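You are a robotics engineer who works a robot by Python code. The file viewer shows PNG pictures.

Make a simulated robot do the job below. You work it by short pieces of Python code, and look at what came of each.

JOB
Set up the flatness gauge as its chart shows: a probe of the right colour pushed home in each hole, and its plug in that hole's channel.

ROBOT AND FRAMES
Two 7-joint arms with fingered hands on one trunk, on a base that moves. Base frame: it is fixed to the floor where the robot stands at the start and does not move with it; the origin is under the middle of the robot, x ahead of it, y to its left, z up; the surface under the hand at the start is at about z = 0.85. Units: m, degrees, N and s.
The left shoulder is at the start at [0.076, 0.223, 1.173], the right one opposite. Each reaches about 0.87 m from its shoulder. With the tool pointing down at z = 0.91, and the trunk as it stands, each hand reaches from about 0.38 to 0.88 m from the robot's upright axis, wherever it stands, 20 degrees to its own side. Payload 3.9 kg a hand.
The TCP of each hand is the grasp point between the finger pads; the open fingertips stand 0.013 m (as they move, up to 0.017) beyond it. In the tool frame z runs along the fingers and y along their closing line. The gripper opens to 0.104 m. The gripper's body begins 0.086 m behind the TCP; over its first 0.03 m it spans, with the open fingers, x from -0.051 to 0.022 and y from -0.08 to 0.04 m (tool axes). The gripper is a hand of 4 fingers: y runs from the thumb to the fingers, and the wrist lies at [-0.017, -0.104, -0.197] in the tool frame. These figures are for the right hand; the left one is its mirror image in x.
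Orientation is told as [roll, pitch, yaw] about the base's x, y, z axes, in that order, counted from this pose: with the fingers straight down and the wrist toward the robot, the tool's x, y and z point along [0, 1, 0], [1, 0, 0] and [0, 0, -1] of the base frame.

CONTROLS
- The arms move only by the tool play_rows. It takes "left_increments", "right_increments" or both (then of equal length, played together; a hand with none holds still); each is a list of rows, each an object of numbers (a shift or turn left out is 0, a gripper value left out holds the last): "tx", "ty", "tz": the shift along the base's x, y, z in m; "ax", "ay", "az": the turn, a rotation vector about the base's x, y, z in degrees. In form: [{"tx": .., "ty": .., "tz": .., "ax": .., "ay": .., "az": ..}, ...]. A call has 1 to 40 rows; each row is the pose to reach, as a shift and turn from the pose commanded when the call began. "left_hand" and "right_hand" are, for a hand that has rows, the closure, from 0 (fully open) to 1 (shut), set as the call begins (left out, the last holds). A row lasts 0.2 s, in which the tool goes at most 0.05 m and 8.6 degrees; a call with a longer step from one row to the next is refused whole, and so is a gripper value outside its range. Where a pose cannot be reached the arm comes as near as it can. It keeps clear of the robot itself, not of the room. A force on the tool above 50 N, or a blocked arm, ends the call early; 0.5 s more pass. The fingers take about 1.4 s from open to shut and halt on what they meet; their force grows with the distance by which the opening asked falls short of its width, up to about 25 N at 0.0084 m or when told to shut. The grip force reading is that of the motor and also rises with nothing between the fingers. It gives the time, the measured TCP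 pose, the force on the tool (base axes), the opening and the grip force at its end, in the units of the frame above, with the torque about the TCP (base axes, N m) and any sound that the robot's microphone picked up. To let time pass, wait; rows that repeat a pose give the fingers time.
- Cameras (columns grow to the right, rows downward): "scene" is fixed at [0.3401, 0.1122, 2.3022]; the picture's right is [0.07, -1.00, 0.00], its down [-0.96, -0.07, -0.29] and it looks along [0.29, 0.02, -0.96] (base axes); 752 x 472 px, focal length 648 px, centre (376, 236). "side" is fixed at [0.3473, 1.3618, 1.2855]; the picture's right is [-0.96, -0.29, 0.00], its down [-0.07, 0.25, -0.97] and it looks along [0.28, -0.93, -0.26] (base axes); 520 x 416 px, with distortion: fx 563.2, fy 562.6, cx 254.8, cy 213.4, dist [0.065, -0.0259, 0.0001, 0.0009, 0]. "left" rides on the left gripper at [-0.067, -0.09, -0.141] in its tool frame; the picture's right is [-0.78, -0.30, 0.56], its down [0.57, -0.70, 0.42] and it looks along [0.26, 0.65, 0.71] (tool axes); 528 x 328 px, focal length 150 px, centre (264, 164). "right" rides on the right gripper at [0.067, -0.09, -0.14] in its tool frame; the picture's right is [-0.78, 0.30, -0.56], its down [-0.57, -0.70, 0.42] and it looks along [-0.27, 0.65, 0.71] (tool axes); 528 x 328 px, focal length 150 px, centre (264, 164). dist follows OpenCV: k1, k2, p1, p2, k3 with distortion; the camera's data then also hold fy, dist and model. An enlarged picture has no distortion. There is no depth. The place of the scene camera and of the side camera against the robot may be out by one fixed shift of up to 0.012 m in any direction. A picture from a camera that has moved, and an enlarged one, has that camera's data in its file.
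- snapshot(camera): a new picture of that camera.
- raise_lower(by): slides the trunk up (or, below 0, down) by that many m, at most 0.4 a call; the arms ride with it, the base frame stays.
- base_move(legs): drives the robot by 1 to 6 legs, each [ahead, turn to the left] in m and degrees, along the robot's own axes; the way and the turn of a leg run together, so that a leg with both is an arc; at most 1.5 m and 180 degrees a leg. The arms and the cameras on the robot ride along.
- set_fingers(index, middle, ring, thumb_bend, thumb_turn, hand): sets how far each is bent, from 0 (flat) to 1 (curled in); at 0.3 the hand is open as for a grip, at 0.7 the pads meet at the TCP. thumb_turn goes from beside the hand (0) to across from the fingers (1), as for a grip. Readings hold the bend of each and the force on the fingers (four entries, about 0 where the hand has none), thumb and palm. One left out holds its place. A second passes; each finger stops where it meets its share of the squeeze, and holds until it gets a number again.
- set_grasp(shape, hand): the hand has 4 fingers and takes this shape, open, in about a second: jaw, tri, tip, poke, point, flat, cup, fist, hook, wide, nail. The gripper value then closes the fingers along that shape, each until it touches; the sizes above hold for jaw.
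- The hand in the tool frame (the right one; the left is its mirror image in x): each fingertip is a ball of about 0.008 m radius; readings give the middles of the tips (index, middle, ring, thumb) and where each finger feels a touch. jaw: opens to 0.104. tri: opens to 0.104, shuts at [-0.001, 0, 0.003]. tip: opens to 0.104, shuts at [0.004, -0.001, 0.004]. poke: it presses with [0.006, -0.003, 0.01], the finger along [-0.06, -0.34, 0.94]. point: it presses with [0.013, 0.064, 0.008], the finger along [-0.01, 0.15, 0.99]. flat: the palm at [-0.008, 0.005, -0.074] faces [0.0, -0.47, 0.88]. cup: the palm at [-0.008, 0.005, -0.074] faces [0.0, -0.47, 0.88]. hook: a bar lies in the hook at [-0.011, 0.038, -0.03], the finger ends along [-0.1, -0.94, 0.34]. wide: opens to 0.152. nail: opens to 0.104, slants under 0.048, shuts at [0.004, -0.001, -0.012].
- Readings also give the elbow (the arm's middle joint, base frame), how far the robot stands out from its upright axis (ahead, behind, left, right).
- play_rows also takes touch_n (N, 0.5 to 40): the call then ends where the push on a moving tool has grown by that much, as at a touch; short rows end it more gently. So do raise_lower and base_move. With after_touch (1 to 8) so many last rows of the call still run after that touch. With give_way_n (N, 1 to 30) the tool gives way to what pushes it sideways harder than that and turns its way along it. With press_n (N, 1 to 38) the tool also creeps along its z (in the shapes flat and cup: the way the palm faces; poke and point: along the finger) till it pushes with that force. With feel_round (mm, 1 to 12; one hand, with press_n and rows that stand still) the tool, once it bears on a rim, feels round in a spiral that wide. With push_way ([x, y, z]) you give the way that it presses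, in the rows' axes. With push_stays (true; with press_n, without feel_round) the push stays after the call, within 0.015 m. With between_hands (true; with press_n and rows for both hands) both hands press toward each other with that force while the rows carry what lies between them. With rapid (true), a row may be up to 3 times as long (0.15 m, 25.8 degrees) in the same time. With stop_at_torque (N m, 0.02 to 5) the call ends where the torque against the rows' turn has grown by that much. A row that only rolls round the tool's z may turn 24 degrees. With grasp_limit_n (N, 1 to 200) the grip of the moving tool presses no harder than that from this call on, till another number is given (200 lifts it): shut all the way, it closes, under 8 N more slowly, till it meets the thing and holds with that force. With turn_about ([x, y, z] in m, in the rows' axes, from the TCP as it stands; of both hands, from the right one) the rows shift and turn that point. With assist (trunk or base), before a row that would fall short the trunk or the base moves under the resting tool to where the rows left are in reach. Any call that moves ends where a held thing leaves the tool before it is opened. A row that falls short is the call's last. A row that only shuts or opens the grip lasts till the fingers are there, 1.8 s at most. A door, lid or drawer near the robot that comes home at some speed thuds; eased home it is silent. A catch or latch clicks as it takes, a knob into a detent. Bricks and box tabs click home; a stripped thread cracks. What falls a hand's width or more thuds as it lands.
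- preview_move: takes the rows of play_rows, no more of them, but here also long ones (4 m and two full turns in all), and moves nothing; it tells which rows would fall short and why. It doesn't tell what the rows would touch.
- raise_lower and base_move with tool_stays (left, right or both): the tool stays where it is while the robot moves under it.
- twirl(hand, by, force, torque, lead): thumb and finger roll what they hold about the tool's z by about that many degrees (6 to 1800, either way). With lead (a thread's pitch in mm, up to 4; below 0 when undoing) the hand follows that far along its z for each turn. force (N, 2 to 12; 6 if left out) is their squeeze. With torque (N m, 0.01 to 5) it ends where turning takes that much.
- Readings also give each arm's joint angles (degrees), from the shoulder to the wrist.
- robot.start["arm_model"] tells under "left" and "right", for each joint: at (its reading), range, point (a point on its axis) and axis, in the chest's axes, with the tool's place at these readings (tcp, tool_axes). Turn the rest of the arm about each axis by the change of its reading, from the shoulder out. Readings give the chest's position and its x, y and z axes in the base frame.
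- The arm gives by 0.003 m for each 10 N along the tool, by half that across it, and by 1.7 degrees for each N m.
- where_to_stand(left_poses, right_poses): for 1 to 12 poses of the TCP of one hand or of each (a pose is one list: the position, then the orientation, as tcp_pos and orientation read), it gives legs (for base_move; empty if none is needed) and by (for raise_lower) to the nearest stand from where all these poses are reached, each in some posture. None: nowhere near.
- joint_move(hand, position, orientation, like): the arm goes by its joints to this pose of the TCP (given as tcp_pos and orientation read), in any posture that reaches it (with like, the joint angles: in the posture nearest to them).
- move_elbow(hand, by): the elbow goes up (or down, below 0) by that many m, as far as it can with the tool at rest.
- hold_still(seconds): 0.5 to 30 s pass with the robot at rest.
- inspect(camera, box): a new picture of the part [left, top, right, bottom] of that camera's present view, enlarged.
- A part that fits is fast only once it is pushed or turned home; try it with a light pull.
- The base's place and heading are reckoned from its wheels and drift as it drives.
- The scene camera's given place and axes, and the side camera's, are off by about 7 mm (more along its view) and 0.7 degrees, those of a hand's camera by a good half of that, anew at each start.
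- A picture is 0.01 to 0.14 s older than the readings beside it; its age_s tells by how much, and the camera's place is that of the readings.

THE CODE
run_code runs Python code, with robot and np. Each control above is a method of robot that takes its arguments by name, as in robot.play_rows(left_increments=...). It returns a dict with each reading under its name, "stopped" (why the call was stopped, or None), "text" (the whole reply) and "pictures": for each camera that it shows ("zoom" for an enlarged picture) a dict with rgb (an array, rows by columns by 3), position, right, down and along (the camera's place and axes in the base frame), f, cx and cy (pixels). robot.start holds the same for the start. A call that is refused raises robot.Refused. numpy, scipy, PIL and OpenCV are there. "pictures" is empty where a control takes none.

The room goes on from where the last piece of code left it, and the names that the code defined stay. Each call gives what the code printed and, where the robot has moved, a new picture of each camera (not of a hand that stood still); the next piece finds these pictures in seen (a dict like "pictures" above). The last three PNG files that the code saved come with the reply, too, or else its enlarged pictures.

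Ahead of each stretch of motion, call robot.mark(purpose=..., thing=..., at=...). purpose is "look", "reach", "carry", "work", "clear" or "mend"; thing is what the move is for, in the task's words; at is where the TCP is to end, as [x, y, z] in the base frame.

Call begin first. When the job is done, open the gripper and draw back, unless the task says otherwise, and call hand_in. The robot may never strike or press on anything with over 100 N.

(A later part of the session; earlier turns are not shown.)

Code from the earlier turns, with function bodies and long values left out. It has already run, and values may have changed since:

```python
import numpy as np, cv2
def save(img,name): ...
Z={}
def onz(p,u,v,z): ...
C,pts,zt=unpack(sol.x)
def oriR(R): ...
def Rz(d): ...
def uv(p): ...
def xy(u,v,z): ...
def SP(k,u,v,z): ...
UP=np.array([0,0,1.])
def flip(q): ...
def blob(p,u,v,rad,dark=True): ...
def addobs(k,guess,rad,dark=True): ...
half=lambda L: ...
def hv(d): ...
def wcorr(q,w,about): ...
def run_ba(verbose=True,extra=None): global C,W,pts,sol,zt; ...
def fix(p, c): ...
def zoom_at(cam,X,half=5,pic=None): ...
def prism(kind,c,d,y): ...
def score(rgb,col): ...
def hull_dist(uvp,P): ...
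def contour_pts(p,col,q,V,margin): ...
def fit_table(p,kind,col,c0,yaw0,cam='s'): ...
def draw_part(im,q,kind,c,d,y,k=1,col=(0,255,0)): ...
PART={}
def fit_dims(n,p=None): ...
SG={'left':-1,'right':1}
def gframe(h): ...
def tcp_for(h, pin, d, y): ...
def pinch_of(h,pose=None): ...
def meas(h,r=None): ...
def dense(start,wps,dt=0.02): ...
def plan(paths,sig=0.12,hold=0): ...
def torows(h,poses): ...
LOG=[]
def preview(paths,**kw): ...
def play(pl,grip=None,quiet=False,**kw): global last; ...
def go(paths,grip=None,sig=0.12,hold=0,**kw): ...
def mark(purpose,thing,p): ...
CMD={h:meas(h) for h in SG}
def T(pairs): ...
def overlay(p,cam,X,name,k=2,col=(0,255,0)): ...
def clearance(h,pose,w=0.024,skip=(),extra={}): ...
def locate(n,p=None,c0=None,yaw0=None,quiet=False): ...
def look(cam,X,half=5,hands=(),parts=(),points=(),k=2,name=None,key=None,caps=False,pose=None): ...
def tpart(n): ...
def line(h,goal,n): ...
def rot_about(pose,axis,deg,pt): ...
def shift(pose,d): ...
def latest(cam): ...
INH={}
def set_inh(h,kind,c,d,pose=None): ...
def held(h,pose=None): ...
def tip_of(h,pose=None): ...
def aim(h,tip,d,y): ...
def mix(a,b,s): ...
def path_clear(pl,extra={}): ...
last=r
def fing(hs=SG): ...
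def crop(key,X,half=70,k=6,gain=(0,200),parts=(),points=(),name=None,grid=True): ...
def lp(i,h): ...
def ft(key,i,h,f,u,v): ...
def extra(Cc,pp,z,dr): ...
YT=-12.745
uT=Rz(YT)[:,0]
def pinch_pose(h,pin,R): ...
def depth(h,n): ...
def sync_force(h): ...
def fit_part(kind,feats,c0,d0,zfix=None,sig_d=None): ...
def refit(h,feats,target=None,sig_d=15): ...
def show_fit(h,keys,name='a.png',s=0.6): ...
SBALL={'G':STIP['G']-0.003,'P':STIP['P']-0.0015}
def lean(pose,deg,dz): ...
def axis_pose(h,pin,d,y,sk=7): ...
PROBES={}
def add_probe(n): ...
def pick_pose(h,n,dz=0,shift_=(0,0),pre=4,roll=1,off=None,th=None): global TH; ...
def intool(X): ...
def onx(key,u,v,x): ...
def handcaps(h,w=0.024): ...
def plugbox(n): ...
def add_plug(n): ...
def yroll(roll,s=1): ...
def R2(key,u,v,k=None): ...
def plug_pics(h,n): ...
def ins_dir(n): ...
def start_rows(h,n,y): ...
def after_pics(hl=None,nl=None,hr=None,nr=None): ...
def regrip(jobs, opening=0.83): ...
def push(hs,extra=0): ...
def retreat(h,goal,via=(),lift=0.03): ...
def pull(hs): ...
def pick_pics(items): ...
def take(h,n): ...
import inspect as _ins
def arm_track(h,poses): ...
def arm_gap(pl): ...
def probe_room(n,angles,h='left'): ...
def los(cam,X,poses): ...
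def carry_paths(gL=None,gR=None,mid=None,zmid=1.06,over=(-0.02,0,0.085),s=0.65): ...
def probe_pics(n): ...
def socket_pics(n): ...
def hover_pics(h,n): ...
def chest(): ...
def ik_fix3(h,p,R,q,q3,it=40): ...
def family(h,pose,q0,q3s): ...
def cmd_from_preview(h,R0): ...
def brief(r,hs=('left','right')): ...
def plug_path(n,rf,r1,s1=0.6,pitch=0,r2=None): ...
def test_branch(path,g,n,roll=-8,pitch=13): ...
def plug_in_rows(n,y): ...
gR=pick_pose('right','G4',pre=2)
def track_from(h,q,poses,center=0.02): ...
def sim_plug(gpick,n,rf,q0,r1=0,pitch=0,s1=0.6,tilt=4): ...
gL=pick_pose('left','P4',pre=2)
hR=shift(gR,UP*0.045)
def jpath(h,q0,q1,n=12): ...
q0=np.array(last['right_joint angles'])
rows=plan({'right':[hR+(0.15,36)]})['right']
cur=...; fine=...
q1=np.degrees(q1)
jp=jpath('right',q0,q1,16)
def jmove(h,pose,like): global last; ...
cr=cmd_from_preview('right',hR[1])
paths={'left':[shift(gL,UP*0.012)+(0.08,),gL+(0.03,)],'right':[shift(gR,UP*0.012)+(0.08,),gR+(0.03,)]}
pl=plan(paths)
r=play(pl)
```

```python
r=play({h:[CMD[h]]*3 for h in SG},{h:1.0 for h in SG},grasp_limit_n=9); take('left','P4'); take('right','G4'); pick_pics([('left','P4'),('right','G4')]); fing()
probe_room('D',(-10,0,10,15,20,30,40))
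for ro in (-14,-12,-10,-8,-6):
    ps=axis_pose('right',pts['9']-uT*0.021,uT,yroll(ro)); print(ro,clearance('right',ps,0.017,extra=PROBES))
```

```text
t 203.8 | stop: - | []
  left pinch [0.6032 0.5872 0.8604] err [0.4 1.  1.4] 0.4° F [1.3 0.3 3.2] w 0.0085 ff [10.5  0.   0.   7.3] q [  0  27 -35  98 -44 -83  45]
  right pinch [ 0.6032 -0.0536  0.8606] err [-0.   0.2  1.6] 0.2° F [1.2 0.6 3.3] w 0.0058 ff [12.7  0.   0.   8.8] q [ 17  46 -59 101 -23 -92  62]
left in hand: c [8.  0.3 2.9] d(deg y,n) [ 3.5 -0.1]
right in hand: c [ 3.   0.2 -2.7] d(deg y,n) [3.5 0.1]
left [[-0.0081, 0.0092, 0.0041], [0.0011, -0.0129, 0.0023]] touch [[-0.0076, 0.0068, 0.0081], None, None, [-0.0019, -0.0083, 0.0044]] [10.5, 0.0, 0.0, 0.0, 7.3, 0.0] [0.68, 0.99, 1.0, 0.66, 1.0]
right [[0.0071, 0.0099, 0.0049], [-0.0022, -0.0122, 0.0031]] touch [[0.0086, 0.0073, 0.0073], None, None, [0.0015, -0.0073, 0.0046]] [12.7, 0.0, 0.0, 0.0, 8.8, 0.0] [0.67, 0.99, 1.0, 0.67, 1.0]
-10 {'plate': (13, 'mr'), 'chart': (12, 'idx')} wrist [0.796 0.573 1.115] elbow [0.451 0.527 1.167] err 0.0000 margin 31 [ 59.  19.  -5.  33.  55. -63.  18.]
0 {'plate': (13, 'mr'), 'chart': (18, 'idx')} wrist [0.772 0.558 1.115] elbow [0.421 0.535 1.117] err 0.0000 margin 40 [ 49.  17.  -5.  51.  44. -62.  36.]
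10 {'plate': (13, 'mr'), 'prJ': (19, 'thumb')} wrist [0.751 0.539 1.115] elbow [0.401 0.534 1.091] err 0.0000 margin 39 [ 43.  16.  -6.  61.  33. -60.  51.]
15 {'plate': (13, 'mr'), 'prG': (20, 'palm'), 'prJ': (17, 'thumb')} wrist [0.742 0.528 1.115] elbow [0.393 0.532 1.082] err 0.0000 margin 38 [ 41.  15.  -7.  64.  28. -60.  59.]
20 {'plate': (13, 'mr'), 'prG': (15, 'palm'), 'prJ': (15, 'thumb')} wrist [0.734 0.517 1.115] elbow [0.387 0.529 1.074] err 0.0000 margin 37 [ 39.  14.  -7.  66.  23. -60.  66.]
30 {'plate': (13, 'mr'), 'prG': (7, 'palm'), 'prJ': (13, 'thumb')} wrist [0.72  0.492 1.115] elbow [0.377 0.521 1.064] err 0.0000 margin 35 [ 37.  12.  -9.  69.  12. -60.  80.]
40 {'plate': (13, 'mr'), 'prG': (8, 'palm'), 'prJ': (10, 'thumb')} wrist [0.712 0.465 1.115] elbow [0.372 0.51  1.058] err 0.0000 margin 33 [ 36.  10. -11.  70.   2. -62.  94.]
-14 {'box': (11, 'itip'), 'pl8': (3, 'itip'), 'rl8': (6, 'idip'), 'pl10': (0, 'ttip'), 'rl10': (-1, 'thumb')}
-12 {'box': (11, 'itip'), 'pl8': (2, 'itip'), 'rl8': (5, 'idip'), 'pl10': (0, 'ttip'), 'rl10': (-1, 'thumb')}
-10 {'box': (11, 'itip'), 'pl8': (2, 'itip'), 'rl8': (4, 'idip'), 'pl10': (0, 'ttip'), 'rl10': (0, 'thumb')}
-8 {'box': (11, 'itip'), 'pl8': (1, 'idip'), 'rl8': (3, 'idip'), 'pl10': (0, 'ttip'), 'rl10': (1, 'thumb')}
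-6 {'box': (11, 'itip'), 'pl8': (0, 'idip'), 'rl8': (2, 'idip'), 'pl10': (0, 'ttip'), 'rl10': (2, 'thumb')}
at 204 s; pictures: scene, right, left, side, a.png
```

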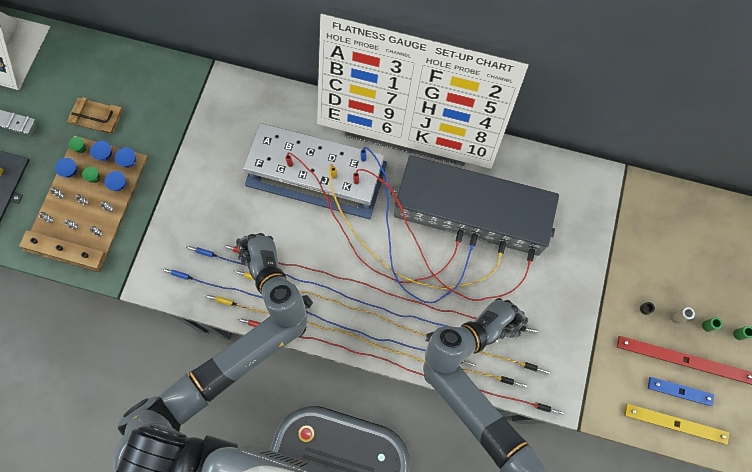

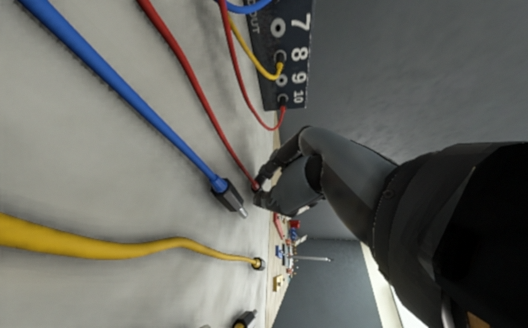

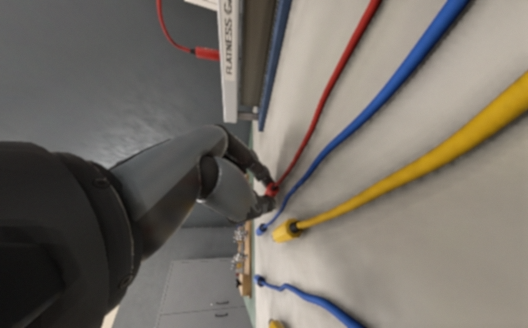

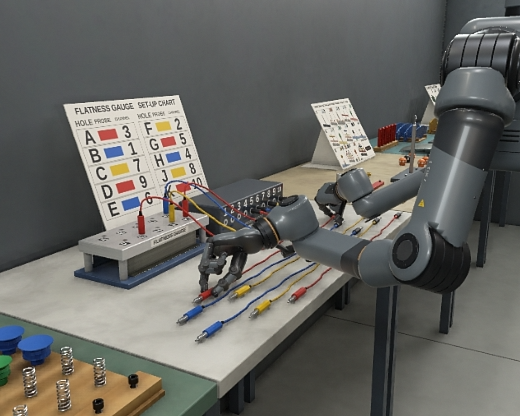

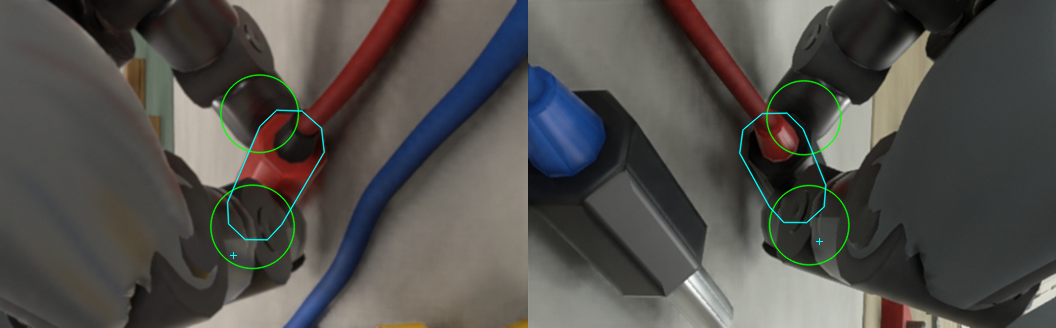

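```python
for h in SG:
    print(h)
    for i,(cm,rr) in enumerate(LOG):
        if i>=28 and rr[h+'_grip_width']<0.014 and max(rr[h+'_finger forces'])<13.2 and rr.get(h+'_touch'):
            t=rr[h+'_touch']; f=rr[h+'_fingertips']
            if t[0] and t[3]:
                o,G=gframe(h); a=(np.array(t[0])-o)@G*1000; b=(np.array(t[3])-o)@G*1000
                print(i,rr['time_s'],rr[h+'_grip_width'],np.array(rr[h+'_finger forces'])[[0,4]],'contacts d,y,n',np.round(a,1),np.round(b,1),'dist %.1f'%np.linalg.norm(a-b),rr[h+'_bend'][0],rr[h+'_bend'][3])
```

```text
left
31 84.2 0.0094 [7.6 4.6] contacts d,y,n [0.6 9.8 4.3] [-0.6 -6.7  0.6] dist 16.9 0.67 0.67
32 85.3 0.0074 [10.8  7.5] contacts d,y,n [1.1 8.8 3.1] [ 0.  -6.9  0.1] dist 16.0 0.68 0.67
33 86.3 0.0074 [10.6  7.5] contacts d,y,n [0.7 8.7 3.4] [ 0.8 -6.3  0. ] dist 15.4 0.68 0.67
34 91.4 0.0106 [3.6 3.7] contacts d,y,n [-1.   6.6  0.5] [-0.2 -6.4  1. ] dist 13.0 0.67 0.67
35 94.1 0.0107 [4.  3.9] contacts d,y,n [-1.9  7.1  0.2] [-0.6 -6.8  1.2] dist 14.0 0.68 0.67
37 99.0 0.0128 [12.6 12.9] contacts d,y,n [-0.5  7.7 -1.6] [-1.  -6.2 -2.4] dist 14.0 0.68 0.66
41 111.8 0.0052 [12.4  8.2] contacts d,y,n [ 1.5 10.1  3.6] [ 0.7 -7.1  0.2] dist 17.6 0.67 0.68
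42 119.1 0.0042 [4.2 4.3] contacts d,y,n [-1.   5.1  2.5] [ 0.5 -7.4  1.7] dist 12.6 0.67 0.68
43 121.7 0.0047 [4.6 4.3] contacts d,y,n [-0.5  6.   1.3] [ 0.4 -7.1  1. ] dist 13.1 0.67 0.68
44 123.8 0.0047 [4.6 4.2] contacts d,y,n [-1.5  6.5  1.5] [ 1.8 -8.1  1.4] dist 15.0 0.67 0.68
45 125.3 0.0047 [4.6 4.3] contacts d,y,n [-0.4  6.5  2.2] [ 1.5 -7.2  1.6] dist 13.9 0.67 0.68
46 127.9 0.0047 [4.6 4.3] contacts d,y,n [-0.2  5.8  2.2] [ 0.6 -7.4  1.6] dist 13.3 0.67 0.68
47 129.1 0.0045 [4.7 4.4] contacts d,y,n [-0.1  5.7  2.2] [ 0.6 -7.5  1.3] dist 13.2 0.67 0.68
53 150.6 0.0065 [5.3 3.8] contacts d,y,n [1.1 8.3 3.1] [ 0.8 -6.7 -0.2] dist 15.4 0.67 0.67
54 156.9 0.0073 [3.6 3.5] contacts d,y,n [0.1 7.  1.3] [ 0.4 -7.   0.5] dist 14.1 0.67 0.67
55 158.0 0.0073 [3.7 3.5] contacts d,y,n [-0.2  7.   0.9] [-0.2 -7.2  0.7] dist 14.1 0.67 0.67
56 160.4 0.0063 [4.7 4.6] contacts d,y,n [0.3 4.8 1. ] [ 0.2 -6.8 -0.1] dist 11.6 0.67 0.67
57 162.7 0.0025 [5.3 5.3] contacts d,y,n [-0.8  5.2  2.8] [ 1.9 -8.1  2. ] dist 13.7 0.68 0.69
73 203.8 0.0085 [10.5  7.3] contacts d,y,n [1.5 8.2 3.8] [ 0.5 -8.   0.7] dist 16.6 0.68 0.66
right
33 86.3 0.0133 [6.  6.3] contacts d,y,n [-1.8  6.3 -1.2] [-0.3 -6.6 -1.3] dist 13.0 0.7 0.66
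34 91.4 0.012 [6.  6.1] contacts d,y,n [-1.8  5.6 -1.4] [-0.8 -6.5 -2.3] dist 12.2 0.7 0.66
35 94.1 0.0119 [5.9 6. ] contacts d,y,n [-1.9  6.5 -2.4] [-0.4 -6.  -1.2] dist 12.6 0.7 0.66
37 99.0 0.01 [11.8 11.6] contacts d,y,n [-0.3  6.7 -0.4] [-0.4 -6.6 -0.2] dist 13.3 0.68 0.66
41 111.8 0.0087 [7.3 7.1] contacts d,y,n [-0.1  8.5 -1.2] [-0.  -6.  -0.7] dist 14.5 0.67 0.67
42 119.1 0.0087 [7.  6.8] contacts d,y,n [-0.8  7.2 -1.2] [-1.3 -5.1 -1.5] dist 12.2 0.68 0.68
43 121.7 0.0086 [7.  6.9] contacts d,y,n [-0.6  6.9 -1.8] [-0.6 -6.1 -0.8] dist 13.0 0.68 0.68
45 125.3 0.0115 [6.7 7. ] contacts d,y,n [-0.5  6.4  0.3] [-0.3 -7.1 -0.3] dist 13.6 0.67 0.66
51 147.5 0.0085 [3.5 3.4] contacts d,y,n [ 0.1  6.9 -1.1] [ 0.2 -6.  -0.6] dist 12.9 0.67 0.67
52 149.1 0.0084 [3.5 3.3] contacts d,y,n [-0.6  7.5 -1.7] [-0.6 -7.2 -1.4] dist 14.7 0.67 0.67
53 150.6 0.0102 [3.6 3.5] contacts d,y,n [-0.4  7.  -1.2] [-0.5 -6.3 -0.7] dist 13.3 0.67 0.66
54 156.9 0.0072 [3.3 3.1] contacts d,y,n [-0.6  6.2 -1.5] [-0.4 -6.2 -1.2] dist 12.4 0.68 0.67
55 158.0 0.0075 [3.5 3.4] contacts d,y,n [ 0.5  6.4 -2.4] [ 0.3 -6.3 -1.4] dist 12.7 0.69 0.68
56 160.4 0.0094 [3.5 3.1] contacts d,y,n [-0.6  6.2 -1.7] [-0.  -5.8 -1.7] dist 12.1 0.69 0.66
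57 162.7 0.0095 [3.6 2.9] contacts d,y,n [-0.3  6.3 -1.5] [ 0.8 -7.  -1.5] dist 13.4 0.69 0.66
63 179.6 0.0113 [4.3 3.7] contacts d,y,n [ 0.1  7.9 -4. ] [-0.7 -8.5 -2.1] dist 16.5 0.69 0.65
64 183.9 0.0083 [3. 3.] contacts d,y,n [-0.5  6.4 -1.9] [-0.1 -7.6 -1.3] dist 14.0 0.68 0.66
65 185.8 0.0082 [2.9 2.6] contacts d,y,n [-0.1  6.6 -2. ] [ 0.3 -7.7 -1.3] dist 14.4 0.68 0.66
66 187.9 0.0082 [3.1 2.8] contacts d,y,n [-0.9  6.2 -2.2] [ 0.  -7.7 -2.2] dist 13.9 0.68 0.66
73 203.8 0.0058 [12.7  8.8] contacts d,y,n [ 0.4  8.9 -3.8] [ 1.1 -7.1 -0.4] dist 16.5 0.67 0.67
at 204 s; pictures: none, as the robot has not moved
```

```python
def grips():
    for h in SG:
        t=last[h+'_touch']
        if t and t[0] and t[3]:
            o,G=gframe(h); a=(np.array(t[0])-o)@G*1000; b=(np.array(t[3])-o)@G*1000
            print(h,'w',last[h+'_grip_width'],np.array(last[h+'_finger forces'])[[0,4]],'contacts d,y,n',np.round(a,1),np.round(b,1))
yD=Rz(12)@uT
mark('carry','red probe to hole D and its plug to channel 9',pts['D']+UP*0.065)
r=play({h:[shift(CMD[h],UP*s) for s in (0.003,0.008)] for h in SG}); grips(); pick_pics([('left','P4'),('right','G4')])
```

```text
t 204.7 | stop: - | []
  left pinch [0.602  0.5869 0.8673] err [-0.7  0.7  0.3] 0.2° F [ 0.3  0.1 -0.6] w 0.0083 ff [3.8 0.1 0.  3.8] q [  0  27 -34  99 -44 -83  44]
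  right pinch [ 0.6027 -0.0541  0.8656] err [-0.5 -0.3 -1.4] 0.1° F [-0.1  0.3  0.1] w 0.0048 ff [4.9 0.  0.1 4.9] q [ 17  47 -58 102 -22 -93  61]
left w 0.0083 [3.8 3.8] contacts d,y,n [-0.5  5.8  1. ] [-0.1 -7.6  1.9]
right w 0.0048 [4.9 4.9] contacts d,y,n [ 0.1  6.2 -1.3] [-0.3 -7.8 -0.9]
at 205 s; pictures: scene, right, left, side, a.png
```

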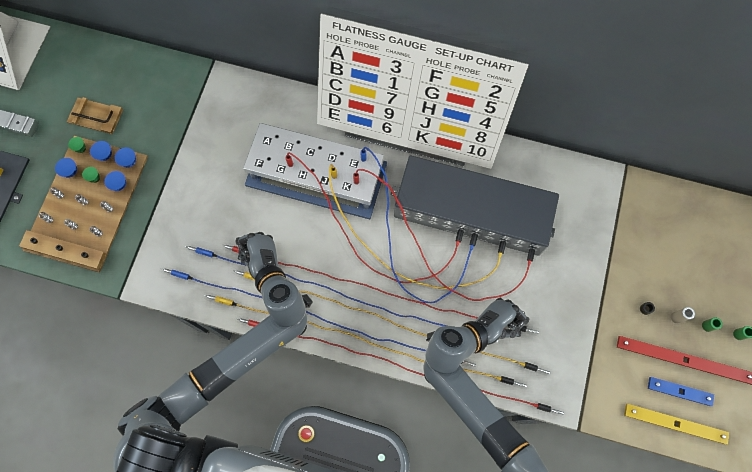

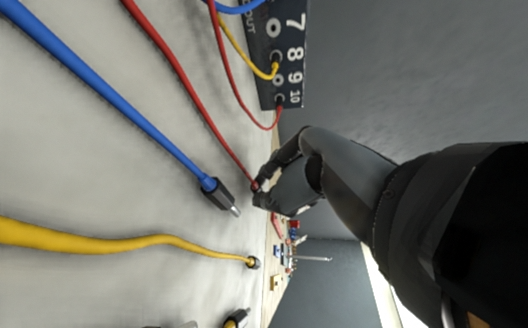

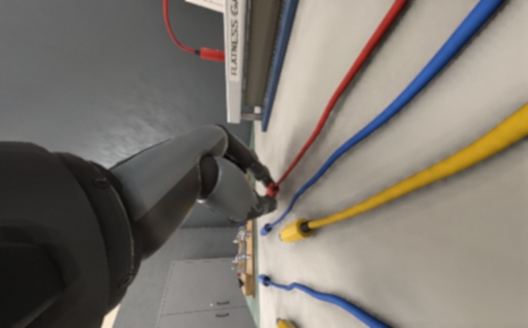

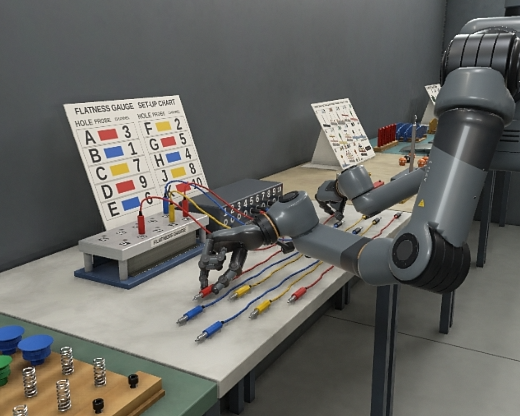

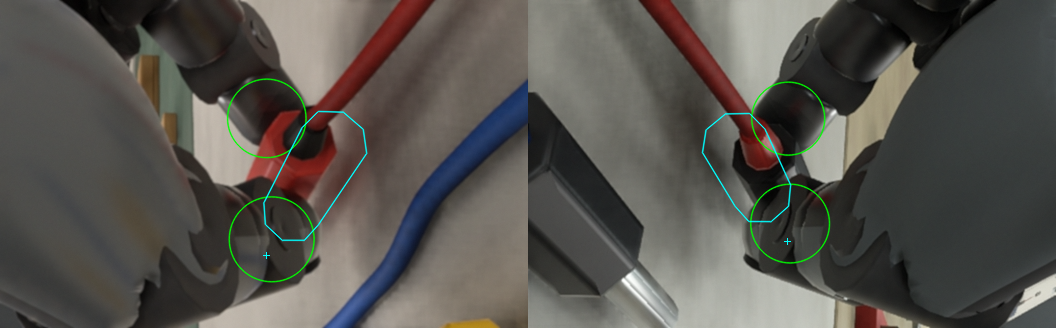

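```python
def plug_path(n,rf,r1,s1=0.6,lift=0.025):
    a=CMD['right']; g=aim('right',pts[n]-uT*0.008,uT,yroll(rf))
    l=shift(a,UP*lift); pre=shift(g,xy(-0.03,-0.004,0.012))
    m=mix(l,pre,s1); m=shift(m,UP*0.012); k,c,d,y=held('right',m)
    m=rot_about(m,d,-r1,c)
    return g,[shift(a,UP*0.005)+(0.03,),l+(0.1,),m+(0.13,30),pre+(0.13,30),shift(g,-uT*0.012+UP*0.002)+(0.08,),g+(0.04,)]
def fine_rows(h,rows):
    out=[]; cur=CMD[h]
    for ps in rows: out+=[mix(cur,ps,0.5),ps]; cur=ps
    return out
def ends(pl):
    print('max distance between cable ends %.3f'%max(np.linalg.norm((held('left',a)[1]-held('left',a)[2]*0.03)-(held('right',b)[1]-held('right',b)[2]*0.028)) for a,b in zip(pl['left'],pl['right'])))
gL=aim('left',pts['D']+UP*0.008,-UP,yD); y9=yroll(-10)
for r1 in (0,10,20):
    gR,pR=plug_path('9',-10,r1); rows=plan({'right':pR})['right']
    T_=track_from('right',last['right_joint angles'],fine_rows('right',rows),0.0); i=np.argmin(np.abs(T_[:,5])); print(r1,np.round(T_[i]).astype(int),np.round(T_[-1]).astype(int),np.abs(np.diff(T_[:,4])).max())
gR,pR=plug_path('9',-10,12)
paths=carry_paths(gL,None,mid=(0.73,0.49),zmid=1.085,over=(-0.02,0.005,0.085)); paths['right']=pR
pl=plan(paths); path_clear(pl,PROBES); tr=arm_gap(pl); ends(pl)
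print([np.round(uv(tip_of('left',ps)),3).tolist() for ps in pl['left'][::2]])
print([np.round(uv(tip_of('right',ps)),3).tolist() for ps in pl['right'][::2]])
for cam in ('side','scene'):
    for nm,X in (('pin',pts['9']-uT*0.01),('tip',pts['D']+UP*0.01),('top',pts['D']+UP*0.075)): print(cam,nm,los(cam,X,{'left':gL,'right':gR}))
```

```text
0 [  1  65 -32  98 -71  -4  89   0] [  9  37 -11  70 -62  43  48   0] 10.856538472371014
10 [  4  65 -35  98 -45   0  58   0] [ 11  48 -26  73 -41  34  39   0] 4.189685683295174
20 [  8  67 -41  99 -26   1  39   0] [ 14  55 -38  76 -23  29  29   0] 2.606361419786534
left 25 rows; least clearance {'table': (19, 'idip', 0), 'tip-table': (15, '', 0), 'tip-plate': (8, '', 24)}
right 25 rows; least clearance {'table': (19, 'idip', 0), 'tip-table': (15, '', 0), 'tip-rl10': (14, '', 16), 'rl8': (8, 'itip', 23), 'rl10': (4, 'ttip', 23), 'tip-box': (8, '', 24)}
axis gap between arms min 0.340 at row 0 {'left': 'err 0.0000 margin 16', 'right': 'err 0.0000 margin 23'}
max distance between cable ends 0.593
[[0.604, 0.642, 0.865], [0.604, 0.642, 0.888], [0.614, 0.633, 0.925], [0.641, 0.607, 0.948], [0.669, 0.579, 0.973], [0.697, 0.549, 0.999], [0.726, 0.518, 1.026], [0.769, 0.487, 1.028], [0.816, 0.456, 1.024], [0.855, 0.433, 1.01], [0.869, 0.429, 0.972], [0.869, 0.429, 0.945], [0.869, 0.429, 0.938]]
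[[0.604, -0.1, 0.865], [0.605, -0.099, 0.881], [0.62, -0.095, 0.892], [0.639, -0.088, 0.896], [0.658, -0.079, 0.9], [0.676, -0.069, 0.903], [0.693, -0.058, 0.906], [0.707, -0.047, 0.905], [0.721, -0.035, 0.903], [0.732, -0.023, 0.902], [0.746, -0.013, 0.898], [0.764, -0.01, 0.891], [0.77, -0.01, 0.89]]
side pin {'left': (3, 'fore'), 'right': (24, 'itip')}
side tip {'left': (37, 'mr'), 'right': (767, 'upper')}
side top {'left': (0, 'thumb'), 'right': (751, 'upper')}
scene pin {'left': (418, 'cam'), 'right': (13, 'mr')}
scene tip {'left': (2, 'ttip'), 'right': (420, 'idx')}
scene top {'left': (9, 'ttip'), 'right': (438, 'idx')}
at 205 s; pictures: none, as the robot has not moved
```

```python
yD=Rz(7)@uT; gL=aim('left',pts['D']+UP*0.008,-UP,yD)
gR,pR=plug_path('9',-10,15)
paths=carry_paths(gL,None,mid=(0.73,0.49),zmid=1.085,over=(-0.02,0.005,0.085)); paths['right']=pR
pl=plan(paths); path_clear(pl,PROBES); print(los('side',pts['9']-uT*0.01,{'left':gL}))
print(preview(paths).split('\n')[0])
r=play(pl); grips(); socket_pics('9')
```

```text
left 25 rows; least clearance {'table': (19, 'idip', 0), 'tip-table': (15, '', 0), 'tip-plate': (8, '', 24)}
right 25 rows; least clearance {'table': (19, 'idip', 0), 'tip-table': (15, '', 0), 'tip-rl10': (13, '', 16), 'rl8': (8, 'itip', 23), 'rl10': (4, 'ttip', 23), 'tip-box': (8, '', 24)}
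{'left': (7, 'fore')}
every row is in reach
t 208.5 | stop: stopped in row 17 (left hand): the held thing left the tool; the commanded  | ['heard: thud, thud']
  left pinch [0.7769 0.4665 1.0814] err [0. 0. 0.] 0.0° F [-0.   0.6 -0.3] w 0.0001 ff [0. 0. 0. 0.] q [ 37  12   1  95  14 -93  44]
  right pinch [ 0.6684 -0.0253  0.9107] err [0. 0. 0.] 0.0° F [0.1 0.4 0.4] w 0.0067 ff [4.8 0.1 0.1 4.8] q [ 15  74 -53 107 -25 -21  48]
Traceback (most recent call last):
  File "code142", line 6, in <module>
    r=play(pl); grips(); socket_pics('9')
                ~~~~~^^
  File "code140", line 3, in grips
    t=last[h+'_touch']
      ~~~~^^^^^^^^^^^^
KeyError: 'left_touch'
at 209 s; pictures: scene, right, left, side
```

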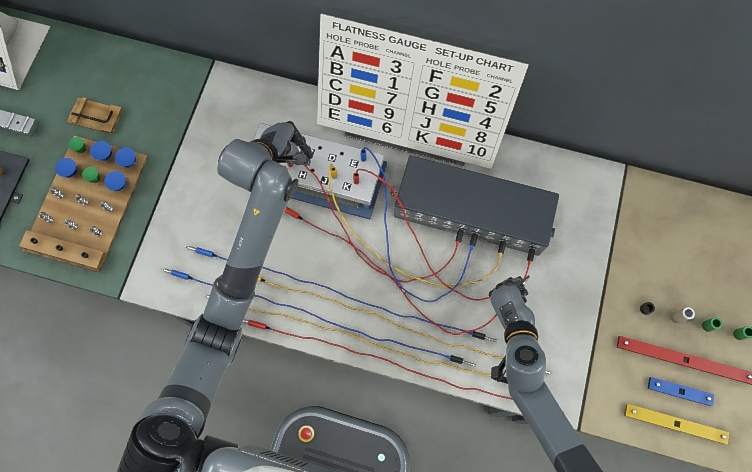

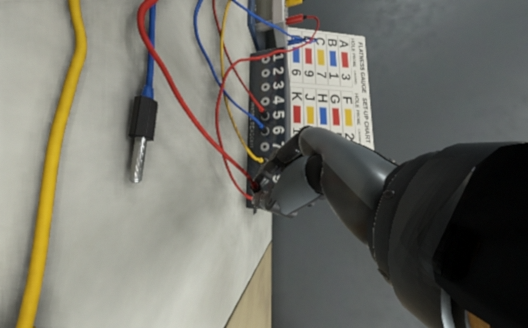

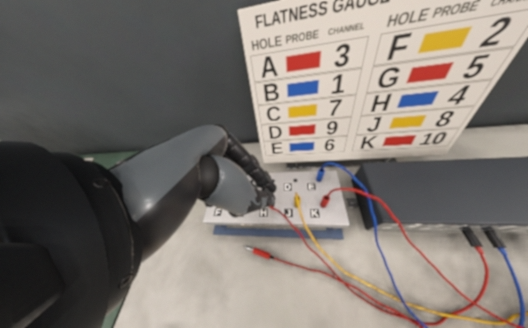

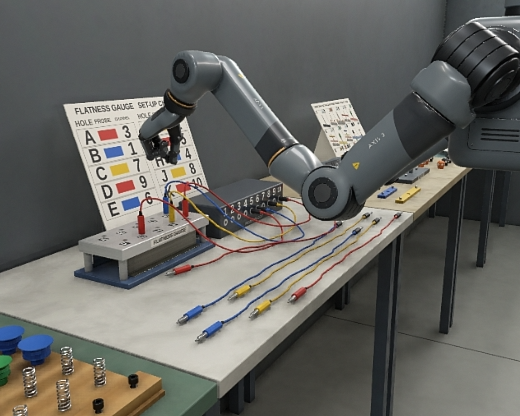

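```python
def grips():
    for h in SG:
        t=last.get(h+'_touch')
        if t and t[0] and t[3]:
            o,G=gframe(h); a=(np.array(t[0])-o)@G*1000; b=(np.array(t[3])-o)@G*1000
            print(h,'w',last[h+'_grip_width'],np.array(last[h+'_finger forces'])[[0,4]],'contacts d,y,n',np.round(a,1),np.round(b,1))
grips(); print(last['stopped'])
for i,(a,b) in enumerate(zip(pl['left'],pl['right'])):
    k,c,d,y=held('left',a); k2,c2,d2,y2=held('right',b); e1=c-d*0.03; e2=c2-d2*0.025; w=(e2-e1)/np.linalg.norm(e2-e1)
    print(i+1,np.round(uv(c),3),'dist %.3f'%np.linalg.norm(e1-e2),'angle at probe %.0f at plug %.0f'%(np.degrees(np.arccos(-d@w)),np.degrees(np.arccos(d2@w))))
save(look('scene',[xy(0.62,0.28,0.86)],12,k=1),'a.png')
q=fix(seen['scene'],'s'); c0=onz(q,292,213,0.8561); print(uv(c0))
INH.pop('left')
save(locate('P4',c0=c0,yaw0=YT+70),'b.png')
```

```text
right w 0.0067 [4.8 4.8] contacts d,y,n [-0.7  6.4 -0.6] [-0.4 -8.3 -0.5]
stopped in row 17 (left hand): the held thing left the tool; the commanded pose is now the measured one
1 [0.603 0.594 0.865] dist 0.596 angle at probe 2 at plug 1
2 [0.603 0.594 0.871] dist 0.596 angle at probe 2 at plug 1
3 [0.603 0.594 0.889] dist 0.596 angle at probe 2 at plug 2
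4 [0.604 0.593 0.911] dist 0.593 angle at probe 5 at plug 5
5 [0.613 0.585 0.931] dist 0.585 angle at probe 11 at plug 11
6 [0.627 0.574 0.948] dist 0.574 angle at probe 19 at plug 18
7 [0.641 0.562 0.964] dist 0.564 angle at probe 28 at plug 25
8 [0.656 0.55  0.982] dist 0.555 angle at probe 36 at plug 32
9 [0.67  0.538 0.999] dist 0.548 angle at probe 44 at plug 38
10 [0.684 0.526 1.016] dist 0.542 angle at probe 53 at plug 45
11 [0.699 0.514 1.034] dist 0.538 angle at probe 61 at plug 52
12 [0.713 0.502 1.051] dist 0.534 angle at probe 69 at plug 58
13 [0.728 0.491 1.067] dist 0.532 angle at probe 78 at plug 65
14 [0.748 0.48  1.073] dist 0.529 angle at probe 85 at plug 71
15 [0.771 0.469 1.073] dist 0.527 angle at probe 91 at plug 78
16 [0.794 0.459 1.072] dist 0.525 angle at probe 98 at plug 85
17 [0.817 0.448 1.072] dist 0.525 angle at probe 104 at plug 91
18 [0.839 0.439 1.07 ] dist 0.524 angle at probe 109 at plug 98
19 [0.855 0.433 1.058] dist 0.520 angle at probe 111 at plug 104
20 [0.865 0.43  1.038] dist 0.513 angle at probe 109 at plug 110
21 [0.869 0.429 1.02 ] dist 0.505 angle at probe 107 at plug 112
22 [0.869 0.429 1.004] dist 0.496 angle at probe 106 at plug 111
23 [0.869 0.429 0.993] dist 0.490 angle at probe 106 at plug 111
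24 [0.869 0.429 0.987] dist 0.487 angle at probe 105 at plug 110
25 [0.869 0.429 0.986] dist 0.487 angle at probe 105 at plug 110
[0.7228 0.5109 0.8561]
P4 uv [0.722  0.5088 0.8561] rel yaw 74.2 res 0.36
at 209 s; pictures: a.png, b.png
```

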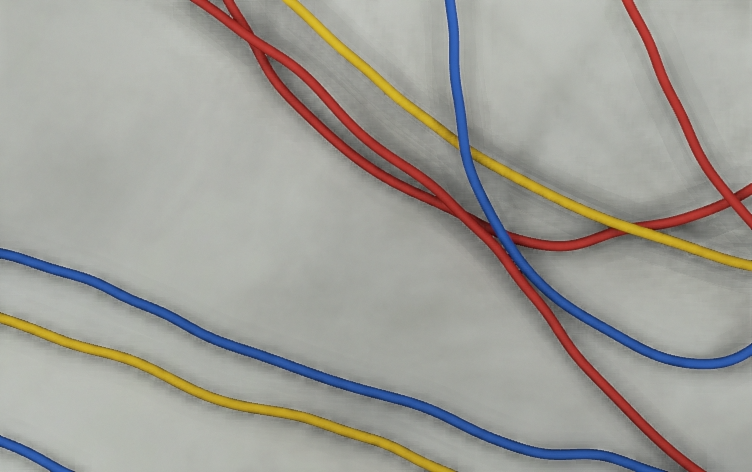

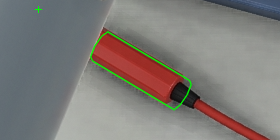

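```python
k,c,d,y=tpart('P4')
a=look('left',[c],15,[],[tpart('P4')],key='l_p',k=1,name='c.png'); Z['l_p']['k']=1
look('side',[c],6,key='d_p'); save(crop('d_p',c+d*0.012,100,4,(10,220),parts=[tpart('P4')],points=[c+d*SBALL['P']]),'a.png')
look('scene',[c],6,key='s_p'); save(crop('s_p',c,100,4,(10,220),parts=[tpart('P4')],points=[c+d*SBALL['P']]),'b.png')
for pre in (2,-5,8):
    gL=pick_pose('left','P4',pre=pre); print(pre,clearance('left',gL,0.021,extra=PROBES),clearance('left',shift(gL,UP*0.03),0.021,extra=PROBES))
```

```text
2 {'gbase': (10, 'idip'), 'under': (18, 'idx'), 'table': (11, 'tip_ip')} {'plate': (16, 'idx'), 'under': (19, 'idx')}
-5 {'gbase': (11, 'itip'), 'table': (11, 'tip_ip')} {}
8 {'plate': (18, 'idx'), 'gbase': (8, 'idip'), 'under': (14, 'idx'), 'table': (11, 'tip_ip')} {'plate': (12, 'idx'), 'under': (16, 'idx')}
at 209 s; pictures: c.png, a.png, b.png
```

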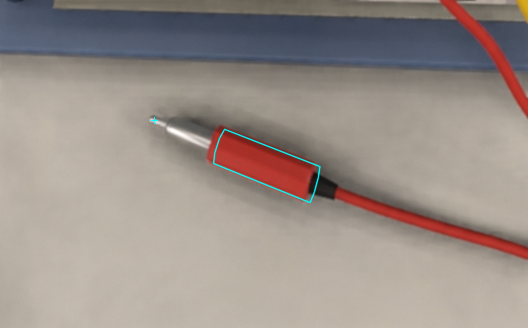

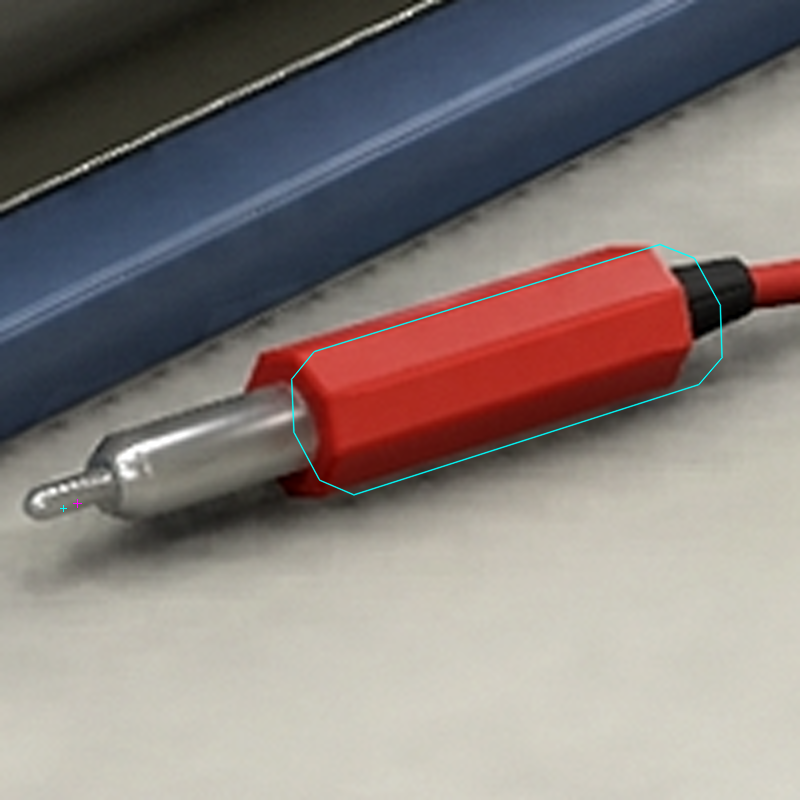

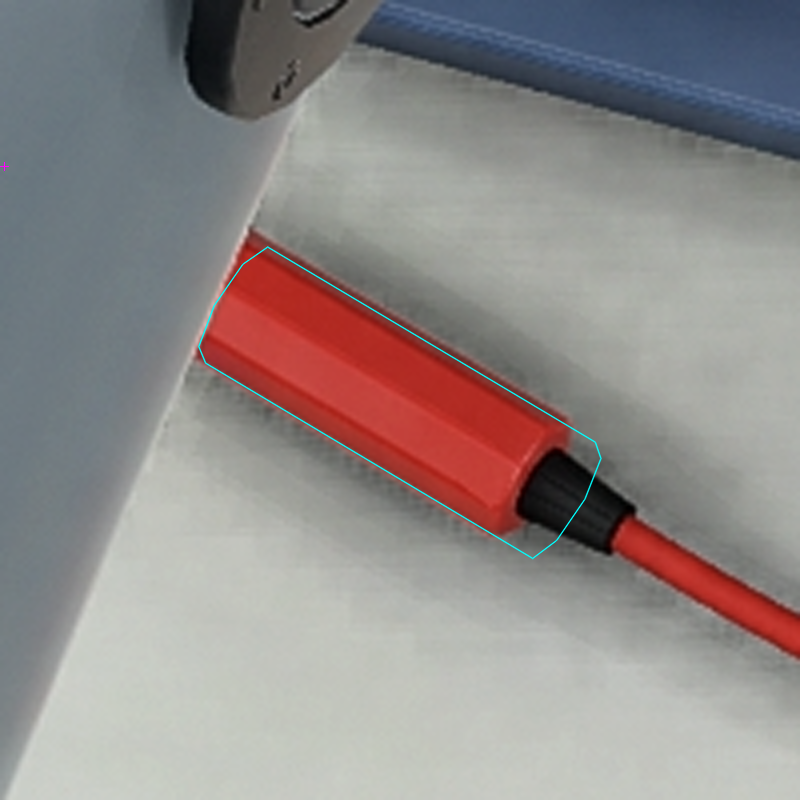

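```python
c,yaw=PART['P4']; PART['P4']=(c+Rz(yaw)[:,0]*0.0032,yaw)
gL=pick_pose('left','P4',pre=2)
a=look('scene',[xy(0.74,0.42,0.92)],5,key='s_c',k=1,hands=['left'],caps=True,pose={'left':gL} if False else None) if False else None
z=robot.inspect(camera='scene',box=[270,140,430,300])['pictures']['zoom']; z['cam']='s'; Z['s_c']=z; save(z['rgb'],'a.png'); print(z['rgb'].shape)
z=robot.inspect(camera='side',box=[125,165,275,285])['pictures']['zoom']; z['cam']='d'; Z['d_c']=z; save(z['rgb'],'b.png'); print(z['rgb'].shape)
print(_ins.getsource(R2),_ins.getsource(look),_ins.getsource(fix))
p,R=gL
for n,a,b,rad in handcaps('left',0.021):
    if n in('idx','mr','palm','thumb','cam','wrist'): print(n,np.round(uv(p+R@a),3),np.round(uv(p+R@b),3),rad)
```

```text
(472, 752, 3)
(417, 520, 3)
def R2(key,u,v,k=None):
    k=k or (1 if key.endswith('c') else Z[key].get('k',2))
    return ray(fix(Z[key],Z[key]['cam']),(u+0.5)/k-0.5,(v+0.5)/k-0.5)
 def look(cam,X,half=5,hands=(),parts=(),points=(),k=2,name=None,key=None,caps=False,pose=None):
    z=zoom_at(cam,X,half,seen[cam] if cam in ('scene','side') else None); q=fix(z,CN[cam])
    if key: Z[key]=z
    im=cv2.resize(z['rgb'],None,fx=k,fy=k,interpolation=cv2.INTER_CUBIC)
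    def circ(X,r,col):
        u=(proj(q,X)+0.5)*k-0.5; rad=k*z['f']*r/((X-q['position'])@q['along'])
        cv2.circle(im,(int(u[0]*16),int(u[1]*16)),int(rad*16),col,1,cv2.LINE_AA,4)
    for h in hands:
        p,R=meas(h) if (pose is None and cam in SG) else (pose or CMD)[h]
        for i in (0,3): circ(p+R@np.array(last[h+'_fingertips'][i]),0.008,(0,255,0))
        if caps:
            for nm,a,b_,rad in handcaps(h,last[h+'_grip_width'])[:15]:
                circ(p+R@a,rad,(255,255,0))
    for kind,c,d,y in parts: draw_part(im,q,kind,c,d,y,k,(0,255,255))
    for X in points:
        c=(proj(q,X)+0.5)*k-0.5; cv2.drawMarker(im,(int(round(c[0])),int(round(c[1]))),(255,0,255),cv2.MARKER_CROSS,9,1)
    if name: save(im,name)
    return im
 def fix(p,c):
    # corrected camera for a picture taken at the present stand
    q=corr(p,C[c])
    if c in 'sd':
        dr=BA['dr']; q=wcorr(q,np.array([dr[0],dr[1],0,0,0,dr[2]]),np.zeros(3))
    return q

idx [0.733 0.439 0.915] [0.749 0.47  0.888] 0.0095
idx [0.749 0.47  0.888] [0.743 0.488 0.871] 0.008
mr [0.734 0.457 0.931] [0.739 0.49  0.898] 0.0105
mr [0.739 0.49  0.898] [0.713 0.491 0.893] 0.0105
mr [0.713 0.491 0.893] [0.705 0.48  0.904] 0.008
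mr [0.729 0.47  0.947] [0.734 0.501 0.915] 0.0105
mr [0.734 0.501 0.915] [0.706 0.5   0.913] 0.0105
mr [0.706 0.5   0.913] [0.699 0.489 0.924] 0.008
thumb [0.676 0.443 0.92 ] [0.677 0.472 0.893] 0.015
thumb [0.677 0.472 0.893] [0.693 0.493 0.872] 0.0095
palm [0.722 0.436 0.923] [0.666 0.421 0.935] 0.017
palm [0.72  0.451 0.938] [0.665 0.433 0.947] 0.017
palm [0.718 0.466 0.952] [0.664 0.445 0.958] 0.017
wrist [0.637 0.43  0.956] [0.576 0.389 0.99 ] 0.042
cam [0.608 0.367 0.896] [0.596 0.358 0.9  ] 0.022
at 209 s; pictures: a.png, b.png
```

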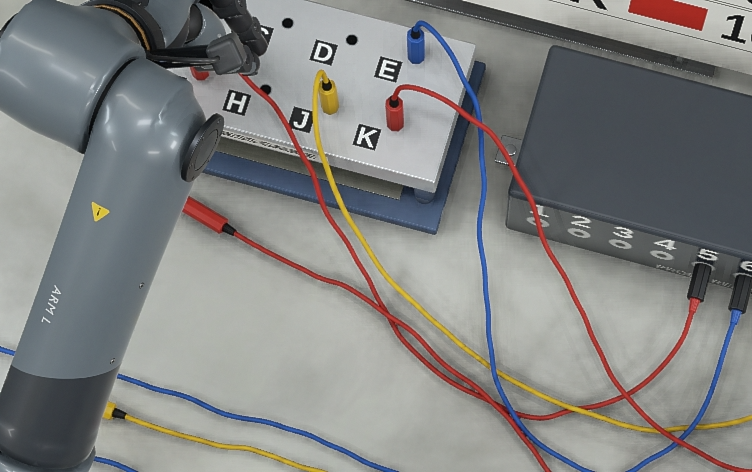

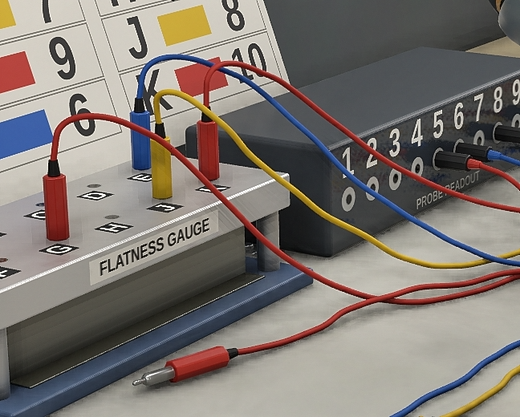

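```python
def cable3d(ps,pd,ks='s_c',kd='d_c'):
    pd=np.array(pd,float); D=np.vstack([pd[i]+np.linspace(0,1,20,endpoint=False)[:,None]*(pd[i+1]-pd[i]) for i in range(len(pd)-1)]); out=[]; j0=0
    RD=[R2(kd,u,v,1) for u,v in D]
    for u,v in ps:
        o,w=R2(ks,u,v,1); e=[abs((o2-o)@np.cross(w,w2))/np.linalg.norm(np.cross(w,w2)) for o2,w2 in RD]; j=j0+int(np.argmin(e[j0:])); 
        o2,w2=RD[j]; t=np.linalg.lstsq(np.stack([w,-w2],1),o2-o,rcond=None)[0]; out.append(o+w*t[0]); print(np.round(uv(out[-1]),3),'%.1f'%(e[j]*1000),end='; ')
    print(); return np.array(out)
cG=cable3d([(243,76),(275,105),(300,148),(320,195),(345,240),(375,293),(400,340)],[(75,116),(110,117),(145,130),(180,158),(220,198),(260,240),(310,275),(350,293),(400,303)])
cJ=cable3d([(316,110),(320,150),(338,195),(365,245),(400,290),(450,335)],[(175,93),(205,108),(240,145),(280,183),(330,218),(380,247),(430,265)])
def cable_gap(h,pose,cab,w=0.021):
    Y=np.vstack([cab[i]+np.linspace(0,1,10)[:,None]*(cab[i+1]-cab[i]) for i in range(len(cab)-1)]); p,R=pose; best=(9,'')
    for n,a,b,rad in handcaps(h,w):
        X=p+(a+np.linspace(0,1,9)[:,None]*(b-a))@R.T; dd=np.linalg.norm(X[:,None]-Y[None],axis=2).min()-rad
        if dd<best[0]: best=(dd,n)
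    return round(best[0]*1000),best[1]
for dz in (0,0.03,0.06): print(dz,cable_gap('left',shift(gL,UP*dz),cG),cable_gap('left',shift(gL,UP*dz),cJ))
```

```text
[0.793 0.486 0.996] 0.6; [0.784 0.461 0.977] 0.1; [0.767 0.438 0.947] 0.7; [0.746 0.419 0.913] 0.8; [0.725 0.394 0.884] 0.6; [0.697 0.362 0.861] 0.5; [0.669 0.334 0.848] 16.9; 
[0.781 0.427 0.997] 0.3; [0.76  0.419 0.975] 0.1; [0.739 0.4   0.945] 0.1; [0.716 0.374 0.916] 0.6; [0.696 0.341 0.889] 0.4; [0.678 0.296 0.865] 6.7; 
0 (14, 'idx') (29, 'palm')
0.03 (18, 'idx') (22, 'palm')
0.06 (22, 'idx') (24, 'idx')
at 209 s; pictures: none, as the robot has not moved
```

```python
for s in (0.005,0.035,0.065): print(los('side',pts['9']-uT*s,{'left':CMD['left']}))
save(look('side',[pts['9']-uT*0.02],5,points=[pts['9']-uT*s for s in (0,0.008,0.037,0.0645)],k=1),'a.png')
gR=aim('right',pts['9']-uT*0.008,uT,y9)
pR=[shift(gR,xy(-0.03,-0.002,0.012))+(0.1,26),shift(gR,-uT*0.012+UP*0.002)+(0.08,),gR+(0.04,)]
pl=plan({'right':pR}); path_clear(pl,PROBES)
T_=track_from('right',last['right_joint angles'],fine_rows('right',pl['right']),0.0); print(np.round(T_[::4]).astype(int))
print([np.round(uv(tip_of('right',ps)),3).tolist() for ps in pl['right'][::2]])
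```

```text
{'left': (2, 'upper')}
{'left': (-7, 'upper')}
{'left': (-14, 'upper')}
right 11 rows; least clearance {'tip-rl10': (15, '', 2), 'rl8': (8, 'itip', 9), 'rl10': (4, 'ttip', 10), 'tip-box': (8, '', 10)}
[[ 15  74 -53 107 -26 -21  48   0]
 [  9  70 -45 102 -32  -9  50   0]
 [  4  62 -33  94 -35  10  44   0]
 [  6  56 -30  85 -32  25  37   0]
 [ 11  53 -32  77 -31  30  35   0]
 [ 13  51 -33  75 -31  31  34   0]]
[[0.71, -0.044, 0.906], [0.72, -0.035, 0.904], [0.731, -0.023, 0.902], [0.743, -0.013, 0.899], [0.764, -0.01, 0.891], [0.77, -0.01, 0.89]]
at 209 s; pictures: a.png
```

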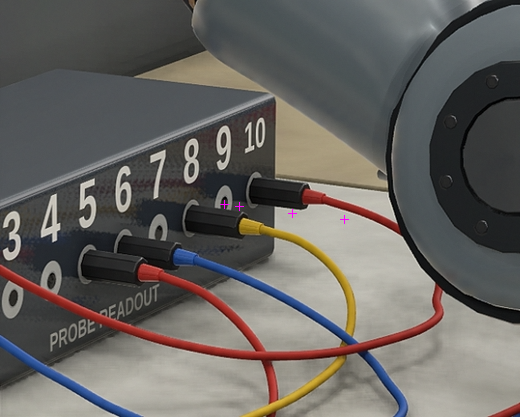

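```python
mark('carry','plug of the red probe for D to channel 9',gR[0])
r=play(pl); grips(); socket_pics('9')
```

```text
t 211.1 | stop: - | []
  right pinch [ 0.7246 -0.0108  0.8926] err [ 0.4 -0.3  0.3] 0.2° F [-0.5  1.  -0.4] w 0.0059 ff [4.4 0.  0.  4.4] q [ 13  52 -33  75 -30  31  34]
right w 0.0059 [4.4 4.4] contacts d,y,n [-0.7  5.7 -1.3] [-0.4 -7.9 -1.1]
at 211 s; pictures: scene, right, side, a.png, b.png, c.png
```

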